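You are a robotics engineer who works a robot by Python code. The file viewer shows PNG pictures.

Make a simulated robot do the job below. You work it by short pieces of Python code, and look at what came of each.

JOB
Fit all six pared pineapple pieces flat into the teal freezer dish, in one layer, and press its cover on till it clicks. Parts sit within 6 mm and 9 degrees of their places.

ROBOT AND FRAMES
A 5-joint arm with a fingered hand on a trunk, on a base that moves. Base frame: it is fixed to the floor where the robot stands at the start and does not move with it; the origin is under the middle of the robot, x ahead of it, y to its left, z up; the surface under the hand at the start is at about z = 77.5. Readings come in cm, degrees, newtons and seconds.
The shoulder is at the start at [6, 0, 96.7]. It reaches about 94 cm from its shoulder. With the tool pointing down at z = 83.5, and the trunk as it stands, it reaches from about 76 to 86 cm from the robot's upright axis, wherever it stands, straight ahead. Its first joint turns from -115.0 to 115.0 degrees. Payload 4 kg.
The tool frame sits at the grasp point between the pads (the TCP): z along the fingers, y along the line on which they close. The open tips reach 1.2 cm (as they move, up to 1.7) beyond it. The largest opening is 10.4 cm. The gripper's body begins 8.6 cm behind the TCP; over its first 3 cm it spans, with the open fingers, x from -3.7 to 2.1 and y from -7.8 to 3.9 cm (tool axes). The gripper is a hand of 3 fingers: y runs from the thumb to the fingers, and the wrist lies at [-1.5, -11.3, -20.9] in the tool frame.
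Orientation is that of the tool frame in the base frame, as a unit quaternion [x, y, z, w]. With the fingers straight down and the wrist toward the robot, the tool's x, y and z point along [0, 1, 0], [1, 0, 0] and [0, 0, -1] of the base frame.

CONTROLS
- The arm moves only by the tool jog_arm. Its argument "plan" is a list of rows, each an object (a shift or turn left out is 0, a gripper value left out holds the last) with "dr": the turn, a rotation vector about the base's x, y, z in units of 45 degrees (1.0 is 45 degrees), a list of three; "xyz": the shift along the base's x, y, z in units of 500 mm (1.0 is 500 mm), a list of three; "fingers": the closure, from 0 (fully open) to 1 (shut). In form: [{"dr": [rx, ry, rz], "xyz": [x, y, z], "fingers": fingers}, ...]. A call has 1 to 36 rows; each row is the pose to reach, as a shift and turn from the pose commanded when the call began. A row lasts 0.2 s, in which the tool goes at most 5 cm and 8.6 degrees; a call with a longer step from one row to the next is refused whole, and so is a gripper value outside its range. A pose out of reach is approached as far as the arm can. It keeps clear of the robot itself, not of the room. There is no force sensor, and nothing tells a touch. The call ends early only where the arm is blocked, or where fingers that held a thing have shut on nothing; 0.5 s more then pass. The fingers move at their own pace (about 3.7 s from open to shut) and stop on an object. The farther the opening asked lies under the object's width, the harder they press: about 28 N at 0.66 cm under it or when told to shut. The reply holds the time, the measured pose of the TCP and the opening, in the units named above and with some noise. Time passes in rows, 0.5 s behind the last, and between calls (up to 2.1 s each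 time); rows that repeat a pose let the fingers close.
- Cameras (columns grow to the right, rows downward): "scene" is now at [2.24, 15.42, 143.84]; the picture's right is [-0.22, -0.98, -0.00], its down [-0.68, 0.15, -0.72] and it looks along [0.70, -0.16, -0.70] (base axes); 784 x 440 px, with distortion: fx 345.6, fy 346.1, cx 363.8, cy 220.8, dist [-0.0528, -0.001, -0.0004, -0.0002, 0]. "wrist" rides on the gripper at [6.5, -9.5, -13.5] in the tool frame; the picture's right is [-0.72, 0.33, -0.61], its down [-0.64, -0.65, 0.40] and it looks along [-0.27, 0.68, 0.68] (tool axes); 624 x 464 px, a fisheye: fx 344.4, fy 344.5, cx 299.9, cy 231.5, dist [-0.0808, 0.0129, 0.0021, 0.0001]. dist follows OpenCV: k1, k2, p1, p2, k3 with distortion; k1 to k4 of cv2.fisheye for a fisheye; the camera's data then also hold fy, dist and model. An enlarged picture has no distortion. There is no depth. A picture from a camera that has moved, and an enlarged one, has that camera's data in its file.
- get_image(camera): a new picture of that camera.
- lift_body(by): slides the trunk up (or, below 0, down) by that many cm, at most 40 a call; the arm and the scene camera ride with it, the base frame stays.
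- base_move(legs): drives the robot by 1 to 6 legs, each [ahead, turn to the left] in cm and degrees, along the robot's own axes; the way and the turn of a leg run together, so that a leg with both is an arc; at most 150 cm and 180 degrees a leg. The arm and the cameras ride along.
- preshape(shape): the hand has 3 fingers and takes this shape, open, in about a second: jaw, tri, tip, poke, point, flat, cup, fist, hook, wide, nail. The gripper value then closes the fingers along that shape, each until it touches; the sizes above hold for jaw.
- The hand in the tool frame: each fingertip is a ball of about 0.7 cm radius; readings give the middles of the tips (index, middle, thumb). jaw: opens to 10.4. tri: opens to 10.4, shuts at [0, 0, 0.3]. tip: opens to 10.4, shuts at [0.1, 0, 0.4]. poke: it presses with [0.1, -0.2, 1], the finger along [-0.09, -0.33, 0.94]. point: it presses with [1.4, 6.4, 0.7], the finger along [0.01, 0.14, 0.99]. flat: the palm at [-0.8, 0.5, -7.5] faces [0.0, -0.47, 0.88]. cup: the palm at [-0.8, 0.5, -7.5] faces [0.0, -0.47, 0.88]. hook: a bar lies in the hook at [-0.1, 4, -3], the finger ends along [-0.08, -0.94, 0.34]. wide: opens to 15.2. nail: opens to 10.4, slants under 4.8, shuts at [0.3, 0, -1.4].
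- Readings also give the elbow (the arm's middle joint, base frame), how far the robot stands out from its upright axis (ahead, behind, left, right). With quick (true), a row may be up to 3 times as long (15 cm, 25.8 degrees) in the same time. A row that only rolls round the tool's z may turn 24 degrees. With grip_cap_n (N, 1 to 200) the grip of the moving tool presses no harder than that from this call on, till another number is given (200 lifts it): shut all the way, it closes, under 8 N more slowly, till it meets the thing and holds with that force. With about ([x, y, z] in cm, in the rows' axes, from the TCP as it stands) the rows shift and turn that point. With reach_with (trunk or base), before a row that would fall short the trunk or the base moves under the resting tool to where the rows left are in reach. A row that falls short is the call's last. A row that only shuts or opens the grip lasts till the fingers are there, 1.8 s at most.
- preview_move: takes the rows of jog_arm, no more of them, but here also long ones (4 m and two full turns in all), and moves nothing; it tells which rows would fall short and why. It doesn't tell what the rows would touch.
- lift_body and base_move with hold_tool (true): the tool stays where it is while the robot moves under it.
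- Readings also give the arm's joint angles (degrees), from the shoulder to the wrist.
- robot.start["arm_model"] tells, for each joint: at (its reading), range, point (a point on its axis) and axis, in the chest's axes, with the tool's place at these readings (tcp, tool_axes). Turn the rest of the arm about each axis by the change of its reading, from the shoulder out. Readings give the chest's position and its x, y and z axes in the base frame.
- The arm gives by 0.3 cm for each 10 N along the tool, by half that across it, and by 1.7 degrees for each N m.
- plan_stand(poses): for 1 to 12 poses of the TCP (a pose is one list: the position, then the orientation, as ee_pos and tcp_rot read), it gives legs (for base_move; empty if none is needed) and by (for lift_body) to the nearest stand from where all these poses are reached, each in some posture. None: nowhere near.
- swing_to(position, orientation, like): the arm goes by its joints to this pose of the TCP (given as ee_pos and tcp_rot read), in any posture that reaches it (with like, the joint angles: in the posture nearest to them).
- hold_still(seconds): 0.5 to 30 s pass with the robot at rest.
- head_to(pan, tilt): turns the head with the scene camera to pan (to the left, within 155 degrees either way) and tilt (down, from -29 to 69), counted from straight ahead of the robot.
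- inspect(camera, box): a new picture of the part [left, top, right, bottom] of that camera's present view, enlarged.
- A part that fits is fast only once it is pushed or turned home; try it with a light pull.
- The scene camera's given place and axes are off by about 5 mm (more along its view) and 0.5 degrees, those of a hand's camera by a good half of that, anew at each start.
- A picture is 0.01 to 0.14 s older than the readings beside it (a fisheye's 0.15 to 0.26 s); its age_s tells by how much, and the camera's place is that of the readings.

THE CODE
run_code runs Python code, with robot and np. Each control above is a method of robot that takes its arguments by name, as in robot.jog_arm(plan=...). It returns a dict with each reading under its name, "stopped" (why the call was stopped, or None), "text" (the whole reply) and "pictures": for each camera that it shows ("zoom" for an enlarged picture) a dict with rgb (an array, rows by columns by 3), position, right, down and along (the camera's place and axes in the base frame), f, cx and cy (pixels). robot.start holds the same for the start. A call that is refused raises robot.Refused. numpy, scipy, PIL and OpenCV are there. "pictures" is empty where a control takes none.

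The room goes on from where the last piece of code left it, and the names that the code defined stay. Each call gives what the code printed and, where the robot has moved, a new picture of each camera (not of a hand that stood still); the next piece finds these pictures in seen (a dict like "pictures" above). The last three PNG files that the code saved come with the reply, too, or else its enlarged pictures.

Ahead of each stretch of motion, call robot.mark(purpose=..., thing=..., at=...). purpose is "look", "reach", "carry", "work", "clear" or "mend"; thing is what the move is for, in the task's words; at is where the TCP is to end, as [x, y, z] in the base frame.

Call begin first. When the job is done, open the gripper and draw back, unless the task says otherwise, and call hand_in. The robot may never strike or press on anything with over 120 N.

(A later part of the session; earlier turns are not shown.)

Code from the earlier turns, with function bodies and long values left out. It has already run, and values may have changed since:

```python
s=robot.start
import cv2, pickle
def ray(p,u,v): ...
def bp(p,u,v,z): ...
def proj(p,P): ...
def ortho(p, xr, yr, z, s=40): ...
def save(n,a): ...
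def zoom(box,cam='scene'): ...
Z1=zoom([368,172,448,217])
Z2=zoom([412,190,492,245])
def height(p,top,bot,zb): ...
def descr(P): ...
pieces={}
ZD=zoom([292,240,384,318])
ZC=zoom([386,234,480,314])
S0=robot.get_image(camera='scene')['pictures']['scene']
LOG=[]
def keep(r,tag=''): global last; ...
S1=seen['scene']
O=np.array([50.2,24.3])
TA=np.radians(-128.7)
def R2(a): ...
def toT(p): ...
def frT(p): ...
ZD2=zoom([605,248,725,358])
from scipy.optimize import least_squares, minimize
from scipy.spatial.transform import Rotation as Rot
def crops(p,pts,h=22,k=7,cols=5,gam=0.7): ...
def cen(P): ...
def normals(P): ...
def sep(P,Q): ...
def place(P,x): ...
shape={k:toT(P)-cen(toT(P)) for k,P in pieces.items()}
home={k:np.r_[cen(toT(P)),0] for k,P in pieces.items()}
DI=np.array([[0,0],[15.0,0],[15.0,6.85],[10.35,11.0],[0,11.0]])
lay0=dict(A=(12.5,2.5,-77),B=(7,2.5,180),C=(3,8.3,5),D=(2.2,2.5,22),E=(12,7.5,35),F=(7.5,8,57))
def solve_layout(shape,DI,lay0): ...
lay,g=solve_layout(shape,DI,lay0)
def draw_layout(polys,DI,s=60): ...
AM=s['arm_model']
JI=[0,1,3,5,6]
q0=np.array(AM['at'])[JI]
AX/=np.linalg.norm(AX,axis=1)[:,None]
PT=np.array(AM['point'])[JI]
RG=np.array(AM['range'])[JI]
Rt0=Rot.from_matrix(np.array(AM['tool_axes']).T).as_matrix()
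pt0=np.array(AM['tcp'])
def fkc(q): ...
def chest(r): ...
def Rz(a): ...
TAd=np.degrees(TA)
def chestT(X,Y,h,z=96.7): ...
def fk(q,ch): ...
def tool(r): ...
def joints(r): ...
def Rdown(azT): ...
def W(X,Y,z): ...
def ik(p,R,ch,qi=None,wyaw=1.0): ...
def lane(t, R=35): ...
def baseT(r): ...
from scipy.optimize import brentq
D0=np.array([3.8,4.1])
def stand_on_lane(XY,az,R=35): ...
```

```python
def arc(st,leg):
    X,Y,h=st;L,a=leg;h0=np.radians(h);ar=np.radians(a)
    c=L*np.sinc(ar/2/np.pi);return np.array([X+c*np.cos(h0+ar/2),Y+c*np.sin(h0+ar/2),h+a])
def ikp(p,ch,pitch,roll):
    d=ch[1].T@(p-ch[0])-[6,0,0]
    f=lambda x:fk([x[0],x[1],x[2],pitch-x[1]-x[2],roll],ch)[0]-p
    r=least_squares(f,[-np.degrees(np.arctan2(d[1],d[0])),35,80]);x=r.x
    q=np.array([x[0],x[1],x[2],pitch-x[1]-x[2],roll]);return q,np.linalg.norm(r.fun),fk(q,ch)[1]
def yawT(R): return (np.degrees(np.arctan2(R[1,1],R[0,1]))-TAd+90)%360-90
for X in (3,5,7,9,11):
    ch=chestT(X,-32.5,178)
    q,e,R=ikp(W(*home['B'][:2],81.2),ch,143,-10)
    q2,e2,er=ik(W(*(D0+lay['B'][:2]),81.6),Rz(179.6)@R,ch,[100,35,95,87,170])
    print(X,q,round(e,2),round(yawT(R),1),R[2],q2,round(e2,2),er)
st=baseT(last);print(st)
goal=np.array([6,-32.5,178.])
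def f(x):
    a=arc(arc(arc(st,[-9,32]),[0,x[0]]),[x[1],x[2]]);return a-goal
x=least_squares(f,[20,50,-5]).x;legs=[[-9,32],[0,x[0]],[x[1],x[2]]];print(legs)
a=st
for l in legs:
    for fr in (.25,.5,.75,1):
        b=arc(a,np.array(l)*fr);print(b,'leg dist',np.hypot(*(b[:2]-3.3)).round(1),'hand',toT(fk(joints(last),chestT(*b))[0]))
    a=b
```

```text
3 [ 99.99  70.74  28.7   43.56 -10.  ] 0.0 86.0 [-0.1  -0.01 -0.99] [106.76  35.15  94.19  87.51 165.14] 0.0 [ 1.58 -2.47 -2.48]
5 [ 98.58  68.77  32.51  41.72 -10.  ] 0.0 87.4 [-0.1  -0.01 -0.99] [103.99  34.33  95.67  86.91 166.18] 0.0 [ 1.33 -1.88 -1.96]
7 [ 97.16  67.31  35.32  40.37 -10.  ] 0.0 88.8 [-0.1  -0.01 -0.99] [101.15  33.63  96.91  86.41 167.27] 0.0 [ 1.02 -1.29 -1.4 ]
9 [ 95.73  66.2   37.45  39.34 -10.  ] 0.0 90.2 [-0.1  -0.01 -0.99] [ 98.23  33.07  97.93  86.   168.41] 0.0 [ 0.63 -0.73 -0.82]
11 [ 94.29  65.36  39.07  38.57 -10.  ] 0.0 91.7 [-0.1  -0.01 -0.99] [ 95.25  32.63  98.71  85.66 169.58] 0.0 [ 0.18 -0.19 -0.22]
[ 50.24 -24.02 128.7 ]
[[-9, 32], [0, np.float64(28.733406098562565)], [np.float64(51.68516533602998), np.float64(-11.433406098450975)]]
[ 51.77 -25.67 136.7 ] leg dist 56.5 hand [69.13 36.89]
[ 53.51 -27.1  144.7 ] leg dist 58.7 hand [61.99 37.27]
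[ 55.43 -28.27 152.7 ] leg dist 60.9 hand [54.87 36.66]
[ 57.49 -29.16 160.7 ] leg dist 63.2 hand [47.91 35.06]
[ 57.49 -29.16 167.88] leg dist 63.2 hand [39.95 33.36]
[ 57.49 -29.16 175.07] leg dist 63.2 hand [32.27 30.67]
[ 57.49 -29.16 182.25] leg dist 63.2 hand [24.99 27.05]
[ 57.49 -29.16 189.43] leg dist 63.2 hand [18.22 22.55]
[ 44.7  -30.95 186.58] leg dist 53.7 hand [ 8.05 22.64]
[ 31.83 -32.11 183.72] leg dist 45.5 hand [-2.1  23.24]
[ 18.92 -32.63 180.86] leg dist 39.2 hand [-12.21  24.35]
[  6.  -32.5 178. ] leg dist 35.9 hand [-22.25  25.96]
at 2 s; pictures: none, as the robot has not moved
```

```python
PICS={}
def snap(tag,cam='wrist',box=None):
    r=robot.get_image(camera=cam) if box is None else robot.inspect(camera=cam,box=[float(b) for b in box])
    p=dict(r['pictures'][cam if box is None else 'zoom']);p['cam']=cam;p['state']={k:v for k,v in (r if 'ee_pos' in r else last).items() if k not in('pictures','text')};PICS[tag]=p;return p
def brief(r,tag=''):
    global last
    last=r;LOG.append((tag,r));p,R=tool(r)
    print(tag,'stopped',r['stopped'],'t',r['clock'],'tcpT',toT(p),p[2],'yaw',round(yawT(R),1),'up',R[2].round(3).tolist(),'w',r['width'],'q',joints(r),'base',baseT(r),r['chest position'][2],'tips',r['fingertips'])
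    return r
goal=np.array([10,-32.,178.])
x=least_squares(f,[20,50,-5]).x;print(x)
robot.mark(purpose='reach',thing='first pineapple piece',at=W(*home['B'][:2],81.2).tolist())
brief(robot.head_to(pan=-85,tilt=42))
r=keep(robot.base_move(legs=[[-9,32],[0,float(x[0])]]));brief(r)
print(arc(arc(st,[-9,32]),[0,x[0]]))
snap('w1');snap('s1','scene')
```

```text
[ 28.16  47.65 -10.86]
 stopped None t 4.7 tcpT [76.23 35.63] 101.85 yaw 60.0 up [0.004, -0.001, -1.0] w 10.37 q [68.5 20.8 82.  40.1  0.3] base [ 50.24 -24.02 128.7 ] 96.7 tips [[0.61, 5.85, 0.3], [-1.04, 5.91, 0.33], [-0.08, -5.97, 0.19]]
 {'stopped': None, 'clock': 8.2, 'ee_pos': [56.33, -4.72, 101.87], 'tcp_rot': [0.757, 0.653, 0.0, 0.0], 'width': 10.37, 'shape': 'jaw', 'fingertips': [[0.61, 5.85, 0.3], [-1.04, 5.91, 0.33], [-0.08, -5.97, 0.19]], 'joint angles': [68.5, 20.9, 0.0, 81.9, 0.0, 40.2, 0.2], 'elbow': [10.09, 0.46, 127.12], 'trunk travel left (down, up)': [-48.0, 51.0], 'robot x, y, heading': [-8.55, -2.48, 60.3], 'stands out': [34.0, 28.6, 32.6, 65.3], 'chest position': [-8.56, -2.43, 96.59], 'chest axes': [[0.4978, 0.8673, -0.0001], [-0.8673, 0.4978, 0.0002], [0.0002, 0.0, 1.0]], 'head pan, tilt': [-84.8, 41.9]}
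 stopped None t 8.2 tcpT [18.82 22.93] 101.87 yaw 120.3 up [0.0, 0.0, -1.0] w 10.37 q [68.5 20.9 81.9 40.2  0.2] base [ 57.6  -29.15 188.85] 96.59 tips [[0.61, 5.85, 0.3], [-1.04, 5.91, 0.33], [-0.08, -5.97, 0.19]]
[ 57.49 -29.16 188.86]
at 8 s; pictures: scene, wrist
```

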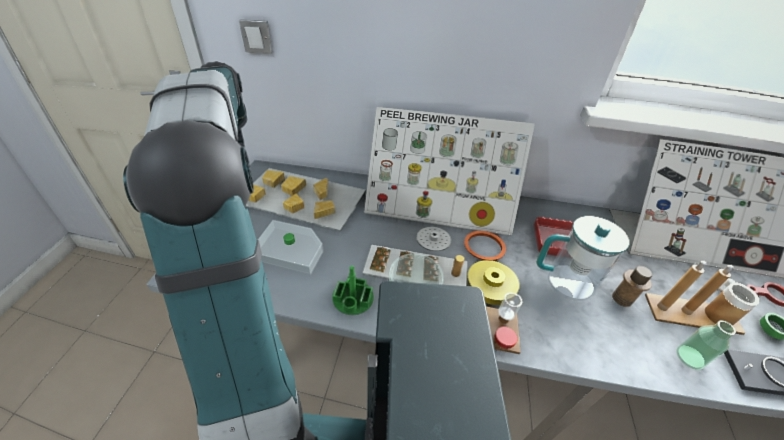

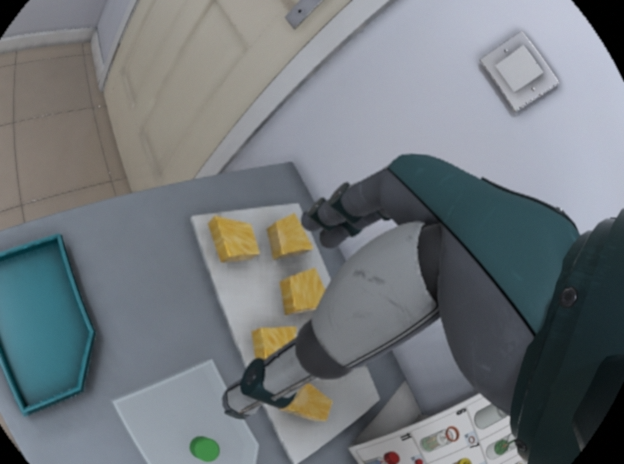

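```python
a=snap('w1a',box=[185,195,345,325]);b=snap('w1d',box=[0,220,130,425]);c=snap('s1a','scene',[240,158,370,232]);d=snap('w1c',box=[100,315,345,464]);e=snap('s1c','scene',[245,212,345,278])
for p in (a,b,c): print(p['f'],p['cx'],p['cy'],p['along'],p['rgb'].shape)
print(PICS['w1']['along'],PICS['w1']['position'],a['position'],a['state'])
save('a.png',np.hstack([a['rgb'],b['rgb'],d['rgb']]));save('b.png',np.vstack([c['rgb'],e['rgb']]))
```

```text
1252.6 453.1 197.4 [ 0.64 -0.36 -0.68] (624, 624, 3)
284.2 609.3 14.3 [ 0.64 -0.36 -0.68] (624, 624, 3)
2056.1 744.8 375.9 [ 0.68 -0.31 -0.67] (443, 784, 3)
[ 0.64 -0.36 -0.68] [ 47.87   3.1  115.31] [ 47.87   3.1  115.31] {'stopped': None, 'clock': 8.2, 'ee_pos': [56.33, -4.72, 101.87], 'tcp_rot': [0.757, 0.653, 0.0, 0.0], 'width': 10.37, 'shape': 'jaw', 'fingertips': [[0.61, 5.85, 0.3], [-1.04, 5.91, 0.33], [-0.08, -5.97, 0.19]], 'joint angles': [68.5, 20.9, 0.0, 81.9, 0.0, 40.2, 0.2], 'elbow': [10.09, 0.46, 127.12], 'trunk travel left (down, up)': [-48.0, 51.0], 'robot x, y, heading': [-8.55, -2.48, 60.3], 'stands out': [34.0, 28.6, 32.6, 65.3], 'chest position': [-8.56, -2.43, 96.59], 'chest axes': [[0.4978, 0.8673, -0.0001], [-0.8673, 0.4978, 0.0002], [0.0002, 0.0, 1.0]], 'head pan, tilt': [-84.8, 41.9]}
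at 8 s; pictures: a.png, b.png
```

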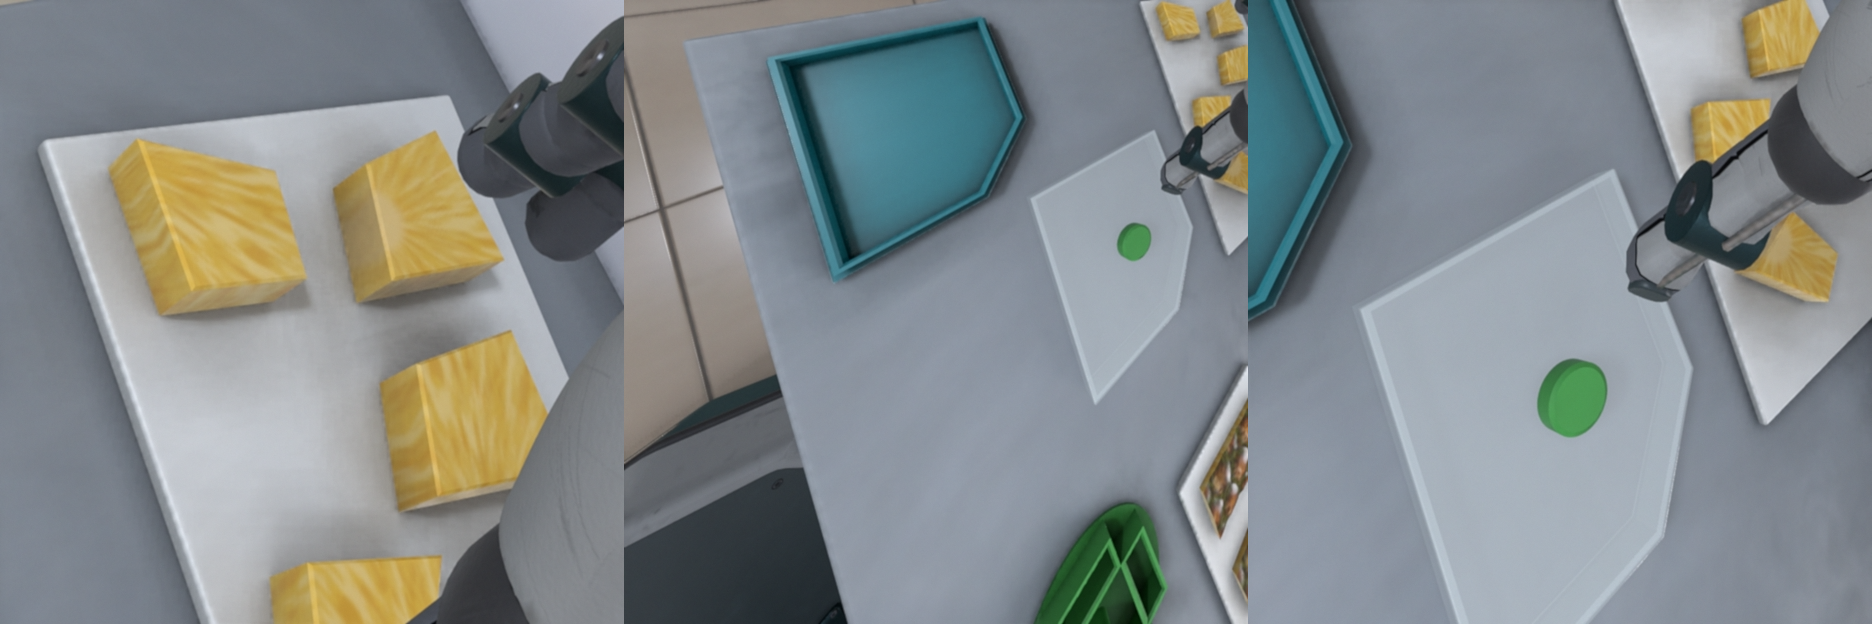

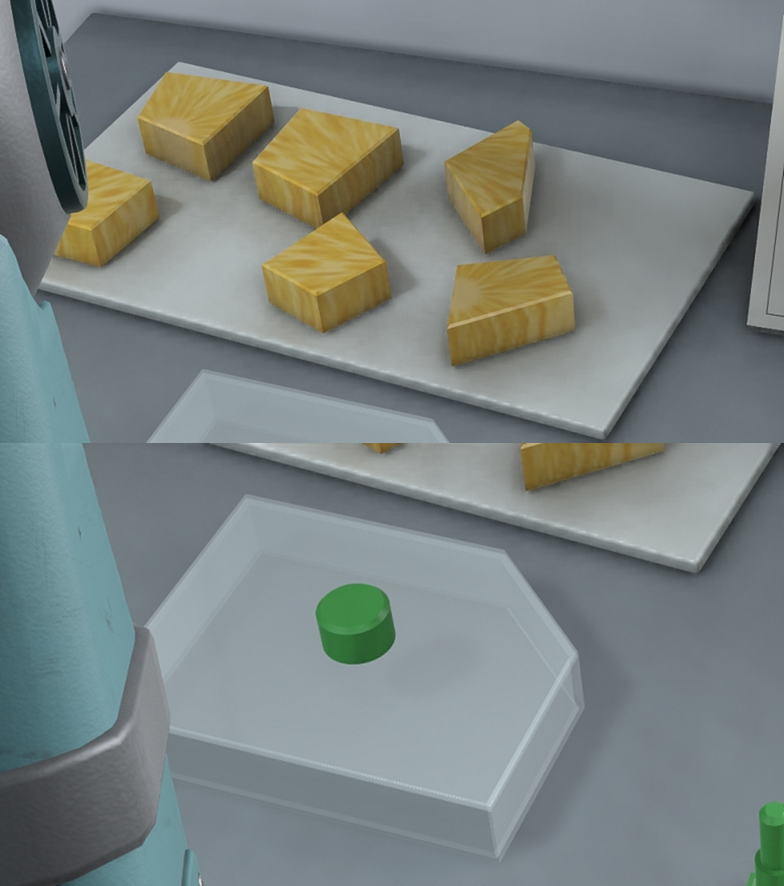

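```python
snap('w1d2',box=[10,225,110,345]);snap('w1d3',box=[10,315,110,420])
def one_arc(st,goal):
    d=np.array(goal[:2])-st[:2];a=(np.degrees(np.arctan2(d[1],d[0]))-st[2]+180)%360-180;sg=1
    if abs(a)>90: a=(a+360)%360-180;sg=-1
    return [float(sg*np.linalg.norm(d)/np.sinc(a/180)),float(2*a)]
leg=one_arc(baseT(last),[10,-32]);print(leg,arc(baseT(last),leg))
brief(robot.base_move(legs=[leg]))
snap('w2');snap('s2','scene')
```

```text
[47.756712925908644, -10.827366573938889] [ 10.   -32.   178.02]
 stopped None t 11.2 tcpT [-19.06  26.21] 101.88 yaw 109.6 up [0.003, -0.0, -1.0] w 10.37 q [68.5 20.9 81.9 40.2  0.2] base [  9.37 -32.04 178.27] 96.8 tips [[0.61, 5.85, 0.3], [-1.04, 5.91, 0.33], [-0.08, -5.97, 0.19]]
at 11 s; pictures: scene, wrist, 024_zoom.png, 025_zoom.png
```

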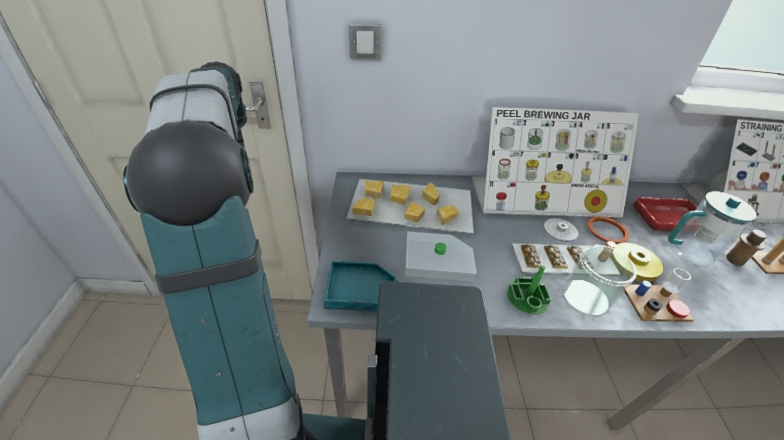

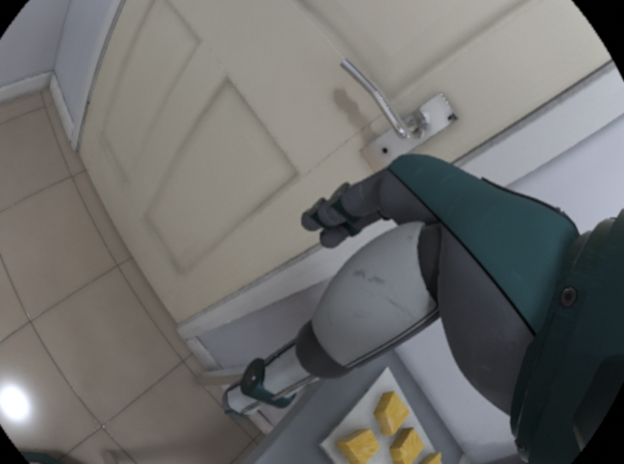

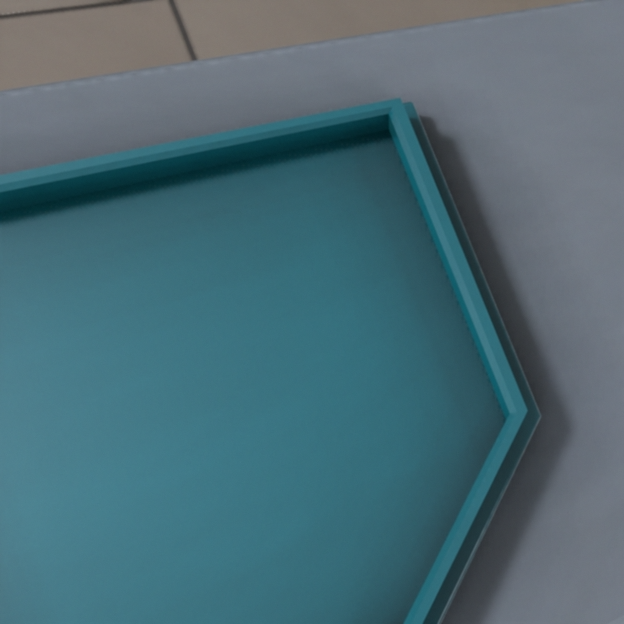

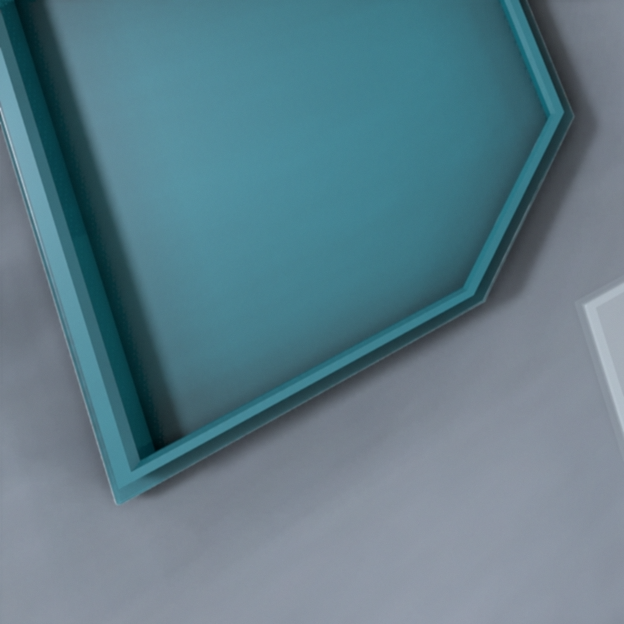

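```python
snap('s2a','scene',[342,170,478,240]);snap('s2d','scene',[305,225,485,330]);snap('w2a',box=[315,360,450,464])
from scipy.interpolate import CubicSpline,PchipInterpolator
def qnow():
    p,R=tool(last);return ik(p,R,chest(last),joints(last))[0]
def fval(w): return float(np.clip(1-w/10.4,0,1))
def make_rows(qf,vmax=3.5,amax=6.5,fing=None,ease=True):
    # qf(u): joints for u in 0..1
    ch=chest(last);us=np.linspace(0,1,121);Q=np.array([qf(u) for u in us]);F=[fk(q,ch) for q in Q]
    c=np.r_[0,np.cumsum([max(np.linalg.norm(F[i+1][0]-F[i][0])/vmax,np.degrees(Rot.from_matrix(F[i+1][1]@F[i][1].T).magnitude())/amax,1e-6) for i in range(120)])]
    n=int(np.ceil(c[-1]+(1.6 if ease else 0)));w=np.ones(n)
    if ease:
        for i,v in enumerate((0.4,0.8)):
            if i<n: w[i]=min(w[i],v);w[-1-i]=min(w[-1-i],v)
    ss=np.cumsum(w)/w.sum()*c[-1];p0,R0=F[0];rows=[];path=[]
    for x in ss:
        q=np.array([np.interp(x,c,Q[:,j]) for j in range(5)]);p,R=fk(q,ch);path.append(np.r_[toT(p),p[2],q])
        row=dict(xyz=((p-p0)/50).tolist(),dr=(np.degrees(Rot.from_matrix(R@R0.T).as_rotvec())/45).tolist())
        if fing is not None: row['fingers']=fing
        rows.append(row)
    return rows,np.array(path)
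def bez(P,u):
    P=[np.array(p,float) for p in P]
    while len(P)>1: P=[(1-u)*a+u*b for a,b in zip(P,P[1:])]
    return P[0]
def curve(ctrl):
    # control points [X,Y,z,pitch,roll] (table frame) after the present pose
    q=qnow();ch=chest(last);p=fk(q,ch)[0];P=[np.r_[toT(p),p[2],q[1:4].sum(),q[4]]]
    for c in ctrl: P.append(np.array([P[0][i] if v is None else v for i,v in enumerate(c)],float))
    us=np.linspace(0,1,25);Q=[]
    for u in us:
        b=bez(P,u);qq,e,_=ikp(W(*b[:3]),ch,b[3],b[4]);assert e<0.05,('reach',u,e);assert (qq>RG[:,0]).all() and (qq<RG[:,1]).all(),('limit',u,qq);Q.append(qq)
    return CubicSpline(us,np.array(Q))
hb=home['B'][:2]
rows,path=make_rows(curve([[5,35,101,143,-5],[hb[0],hb[1]-1,88,143,-10]]),fing=fval(7.2));print(path)
print(robot.preview_move(plan=rows)['text'])
save('a.png',np.vstack([PICS['s2a']['rgb'],PICS['s2d']['rgb']]))
```

```text
[[-17.82  26.67 101.83  69.75  20.76  82.43  39.83  -0.11]
 [-15.35  27.61 101.66  72.14  20.99  82.34  39.69  -0.66]
 [-12.3   28.84 101.35  75.1   21.7   81.81  39.51  -1.36]
 [ -9.29  30.13 100.91  77.98  22.86  80.81  39.34  -2.1 ]
 [ -6.33  31.49 100.32  80.75  24.5   79.33  39.18  -2.86]
 [ -3.45  32.92  99.56  83.39  26.63  77.33  39.05  -3.65]
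 [ -0.65  34.43  98.62  85.85  29.25  74.8   38.96  -4.47]
 [  2.02  36.01  97.47  88.12  32.38  71.68  38.94  -5.31]
 [  4.54  37.66  96.11  90.15  36.03  67.93  39.05  -6.19]
 [  6.88  39.38  94.53  91.94  40.23  63.44  39.33  -7.08]
 [  9.01  41.15  92.72  93.46  45.02  58.09  39.9   -7.99]
 [ 10.88  42.97  90.7   94.72  50.5   51.6   40.91  -8.91]
 [ 12.19  44.44  88.93  95.53  55.55  45.22  42.24  -9.64]
 [ 12.78  45.18  88.    95.87  58.39  41.43  43.18 -10.  ]]
every row is in reach
fingertips at the last pose, as now bent (base frame): [[82.3, -17.2, 87.7], [81.3, -18.5, 87.7], [72.8, -10.4, 87.9]]
at 11 s; pictures: scene, wrist, a.png
```

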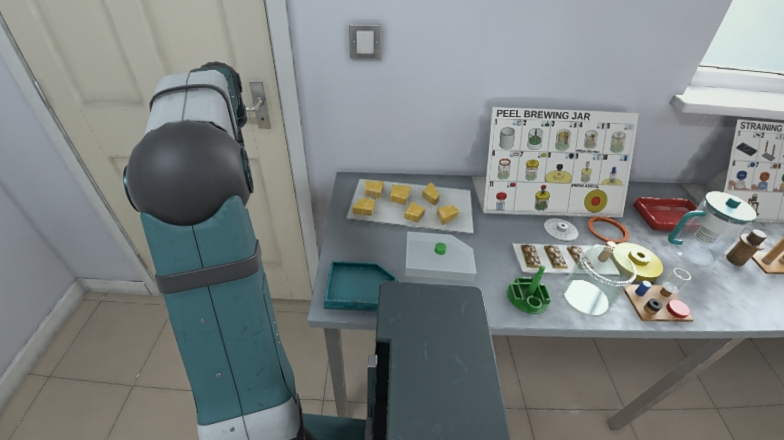

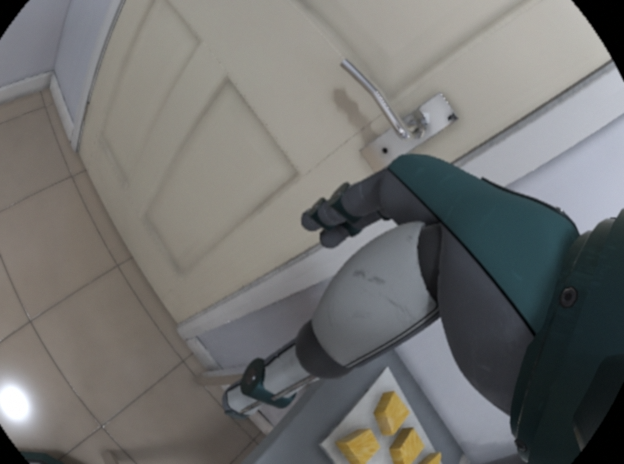

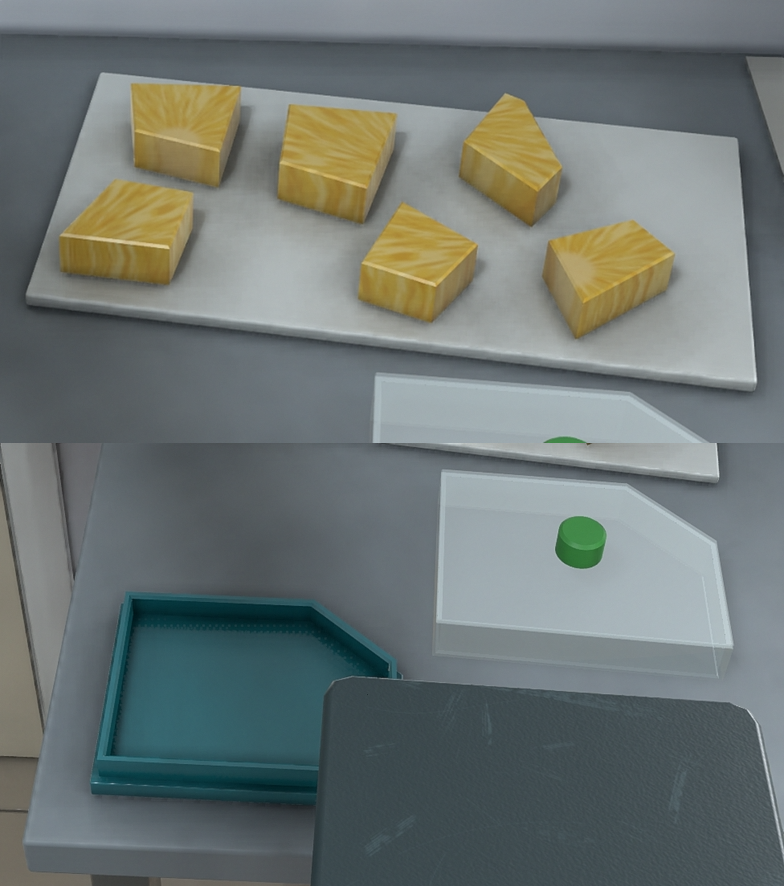

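```python
brief(robot.jog_arm(plan=rows,grip_cap_n=8))
def box_of(cam,pts,m=12):
    p=robot.get_image(camera=cam)['pictures'][cam];uv=proj(p,pts);H,Wd=p['rgb'].shape[:2]
    return [max(0,uv[:,0].min()-m),max(0,uv[:,1].min()-m),min(Wd,uv[:,0].max()+m),min(H,uv[:,1].max()+m)]
def prism(k): return np.array([[*q,z] for q in pieces[k] for z in (78.2,80.7)])
snap('w3');a=snap('w3a',box=box_of('wrist',prism('A')));b=snap('w3b',box=box_of('wrist',prism('B')));c=snap('w3c',box=box_of('wrist',prism('C')))
save('a.png',np.hstack([a['rgb'],b['rgb'],c['rgb']]))
```

```text
stopped None t 14.5 tcpT [13.01 45.16] 87.98 yaw 90.3 up [-0.105, -0.004, -0.995] w 7.22 q [95.8 58.4 41.2 43.2 -9.9] base [  9.42 -32.04 178.23] 96.8 tips [[0.7, 4.29, 0.33], [-1.04, 4.32, 0.38], [-0.02, -4.38, 0.36]]
at 14 s; pictures: scene, wrist, a.png
```

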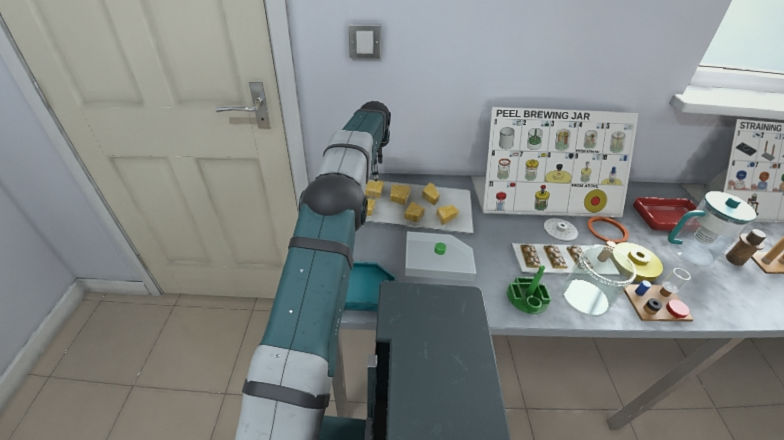

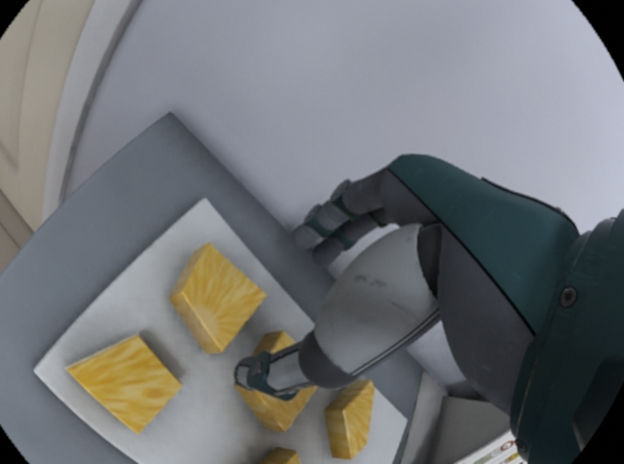

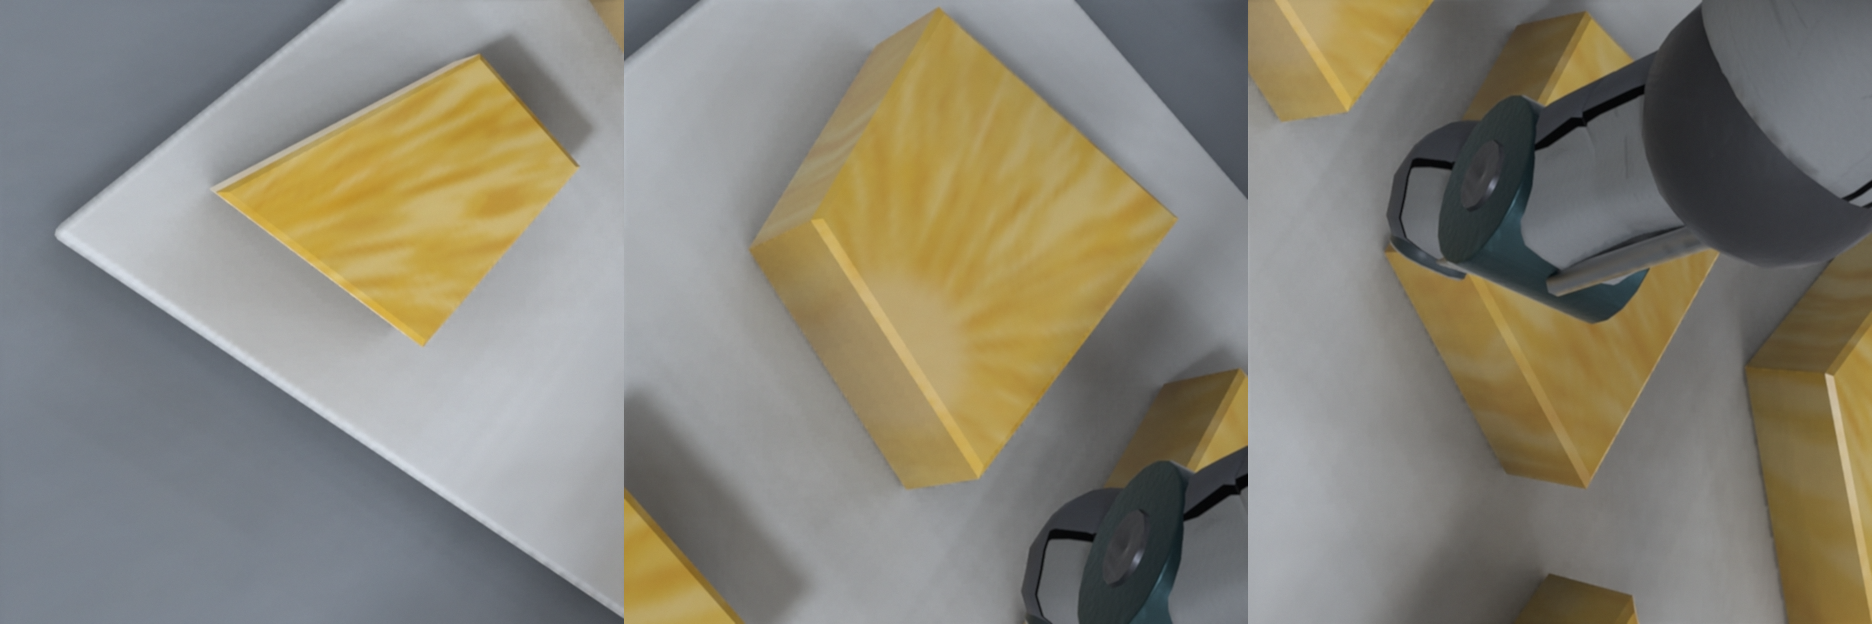

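```python
snap('w3e',box=box_of('wrist',prism('E')))
for n,p in dict(s0a=Z1,s0b=Z2,s0d=ZD,s0c=ZC,s0e=ZD2).items():
    p=dict(p);p['cam']='scene';p['state']={'clock':0.0 if n!='s0e' else 1.9};PICS[n]=p
from scipy.spatial import ConvexHull
from scipy.ndimage import map_coordinates, gaussian_filter1d
RT=Rz(TAd);O3=np.r_[O,0]
CAL={'wrist':np.zeros(6),'scene':np.zeros(6)};DEV={}
def camT(p,cal=None,dev=None):
    if '_R' not in p:
        p['_R']=RT.T@Rot.from_matrix(np.stack([p['right'],p['down'],p['along']],1)).as_matrix();p['_p']=RT.T@(np.array(p['position'])-O3)
    c=(CAL[p['cam']] if cal is None else cal)+(DEV.get(pkey(p),np.zeros(6)) if dev is None else dev)
    return p['_p']+p['_R']@c[:3],p['_R']@Rot.from_rotvec(np.radians(c[3:])).as_matrix()
def pkey(p): return (p['cam'],)+tuple(np.round(p['position'],1))
def pj(p,P,cm=None):
    o,R=camT(p) if cm is None else cm;c=(np.atleast_2d(P)-o)@R;return c[:,:2]/c[:,2:]*p['f']+[p['cx'],p['cy']]
def bpT(p,u,v,z):
    o,R=camT(p);d=R@[(u-p['cx'])/p['f'],(v-p['cy'])/p['f'],1];return o+d*(z-o[2])/d[2]
def offs(P,d):
    N=normals(P);M=np.roll(N,1,0);return P+d*(N+M)/(1+(N*M).sum(1))[:,None]
def ring(P,z): return np.c_[P,np.full(len(P),z)]
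def pverts(P,zb,h,c,cb): return np.vstack([ring(offs(P,-cb),zb),ring(P,zb+cb),ring(P,zb+h-c),ring(offs(P,-c),zb+h)])
def prof(p,pt,n,t,rng):
    ss=np.arange(-rng,rng+.01,0.5);X=pt[None,None]+ss[:,None,None]*n+np.array([-2,-1,0,1,2.])[None,:,None]*t
    H,Wd=p['rgb'].shape[:2]
    if X[...,0].min()<1 or X[...,1].min()<1 or X[...,0].max()>Wd-2 or X[...,1].max()>H-2: return None,None
    if '_f' not in p: p['_f']=p['rgb'].astype(np.float32)
    v=cv2.remap(p['_f'],X[...,0].astype(np.float32),X[...,1].astype(np.float32),cv2.INTER_LINEAR).mean(1);return ss,v
def sil_obs(p,V,rng=10,step=10,minout=70):
    uv=pj(p,V);hv=ConvexHull(uv).vertices;obs=[]
    for i,j in zip(hv,np.roll(hv,-1)):
        e=uv[j]-uv[i];L=np.linalg.norm(e)
        if L<18: continue
        t=e/L;n=np.array([t[1],-t[0]])
        for a in np.linspace(6,L-6,max(2,int(L/step))):
            pt=uv[i]+a*t;ss,v=prof(p,pt,n,t,rng+4)
            if ss is None: continue
            y=v[:,0]-v[:,2];g=-gaussian_filter1d(y,2,order=1);g[:8]=0;g[-8:]=0
            ok=np.r_[y[7:]<14,np.zeros(7,bool)];k=np.argmax(g*ok)
            if not ok[k] or k<8 or k>=len(y)-8 or y[k-7]<22 or v[k+7].max()<minout: continue
            mid=(y[k-6]+y[k+6])/2;w=np.where((y[k-6:k+6]>=mid)&(y[k-5:k+7]<mid))[0]
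            if len(w)!=1: continue
            m=k-6+w[0];sx=ss[m]+0.5*(y[m]-mid)/(y[m]-y[m+1]);obs.append((i,j,*(pt+sx*n)))
    return np.array(obs).reshape(-1,4)
def eres(uv,ob):
    a=uv[ob[:,0].astype(int)];b=uv[ob[:,1].astype(int)];t=b-a;t/=np.linalg.norm(t,axis=1)[:,None];d=ob[:,2:]-a;return d[:,0]*t[:,1]-d[:,1]*t[:,0]
def overlay(p,Vs,obs=(),gam=1):
    im=np.ascontiguousarray((255*(p['rgb']/255.)**gam).astype(np.uint8))
    for V,n in Vs:
        uv=pj(p,V)
        for r in range(len(V)//n): cv2.polylines(im,[np.round(np.clip(uv[r*n:r*n+n],-5e4,5e4)*16).astype(np.int32)],True,(255,0,0),1,cv2.LINE_AA,4)
    for ob in obs:
        for o in ob: cv2.circle(im,(int(round(o[2])),int(round(o[3]))),1,(0,0,255),-1)
    return im
def tile(ims,cols=3):
    h=max(i.shape[0] for i in ims);w=max(i.shape[1] for i in ims);ims=[np.pad(i,((0,h-i.shape[0]),(0,w-i.shape[1]),(0,0))) for i in ims]
    while len(ims)%cols: ims.append(np.zeros_like(ims[0]))
    return np.vstack([np.hstack(ims[i:i+cols]) for i in range(0,len(ims),cols)])
PP={k:toT(P) for k,P in pieces.items()};G=dict(zb=78.2,h=2.5,c=0.12,cb=0.1)
def PV(k): return pverts(PP[k],G['zb'],G['h'],G['c'],G['cb'])
views={'s0a':'ABC','s0b':'CDEF','s1a':'BCDEF','s2a':'ABCDEF','w1a':'ABCD','w2a':'ABC','w3a':'A','w3b':'B','w3c':'C','w3e':'E'}
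save('a.png',tile([overlay(PICS[v],[(PV(k),len(PP[k])) for k in views[v]]) for v in ['s2a','w1a','w2a','w3a','w3b','w3e']]))
```

```text
at 14 s; pictures: none, as the robot has not moved
```

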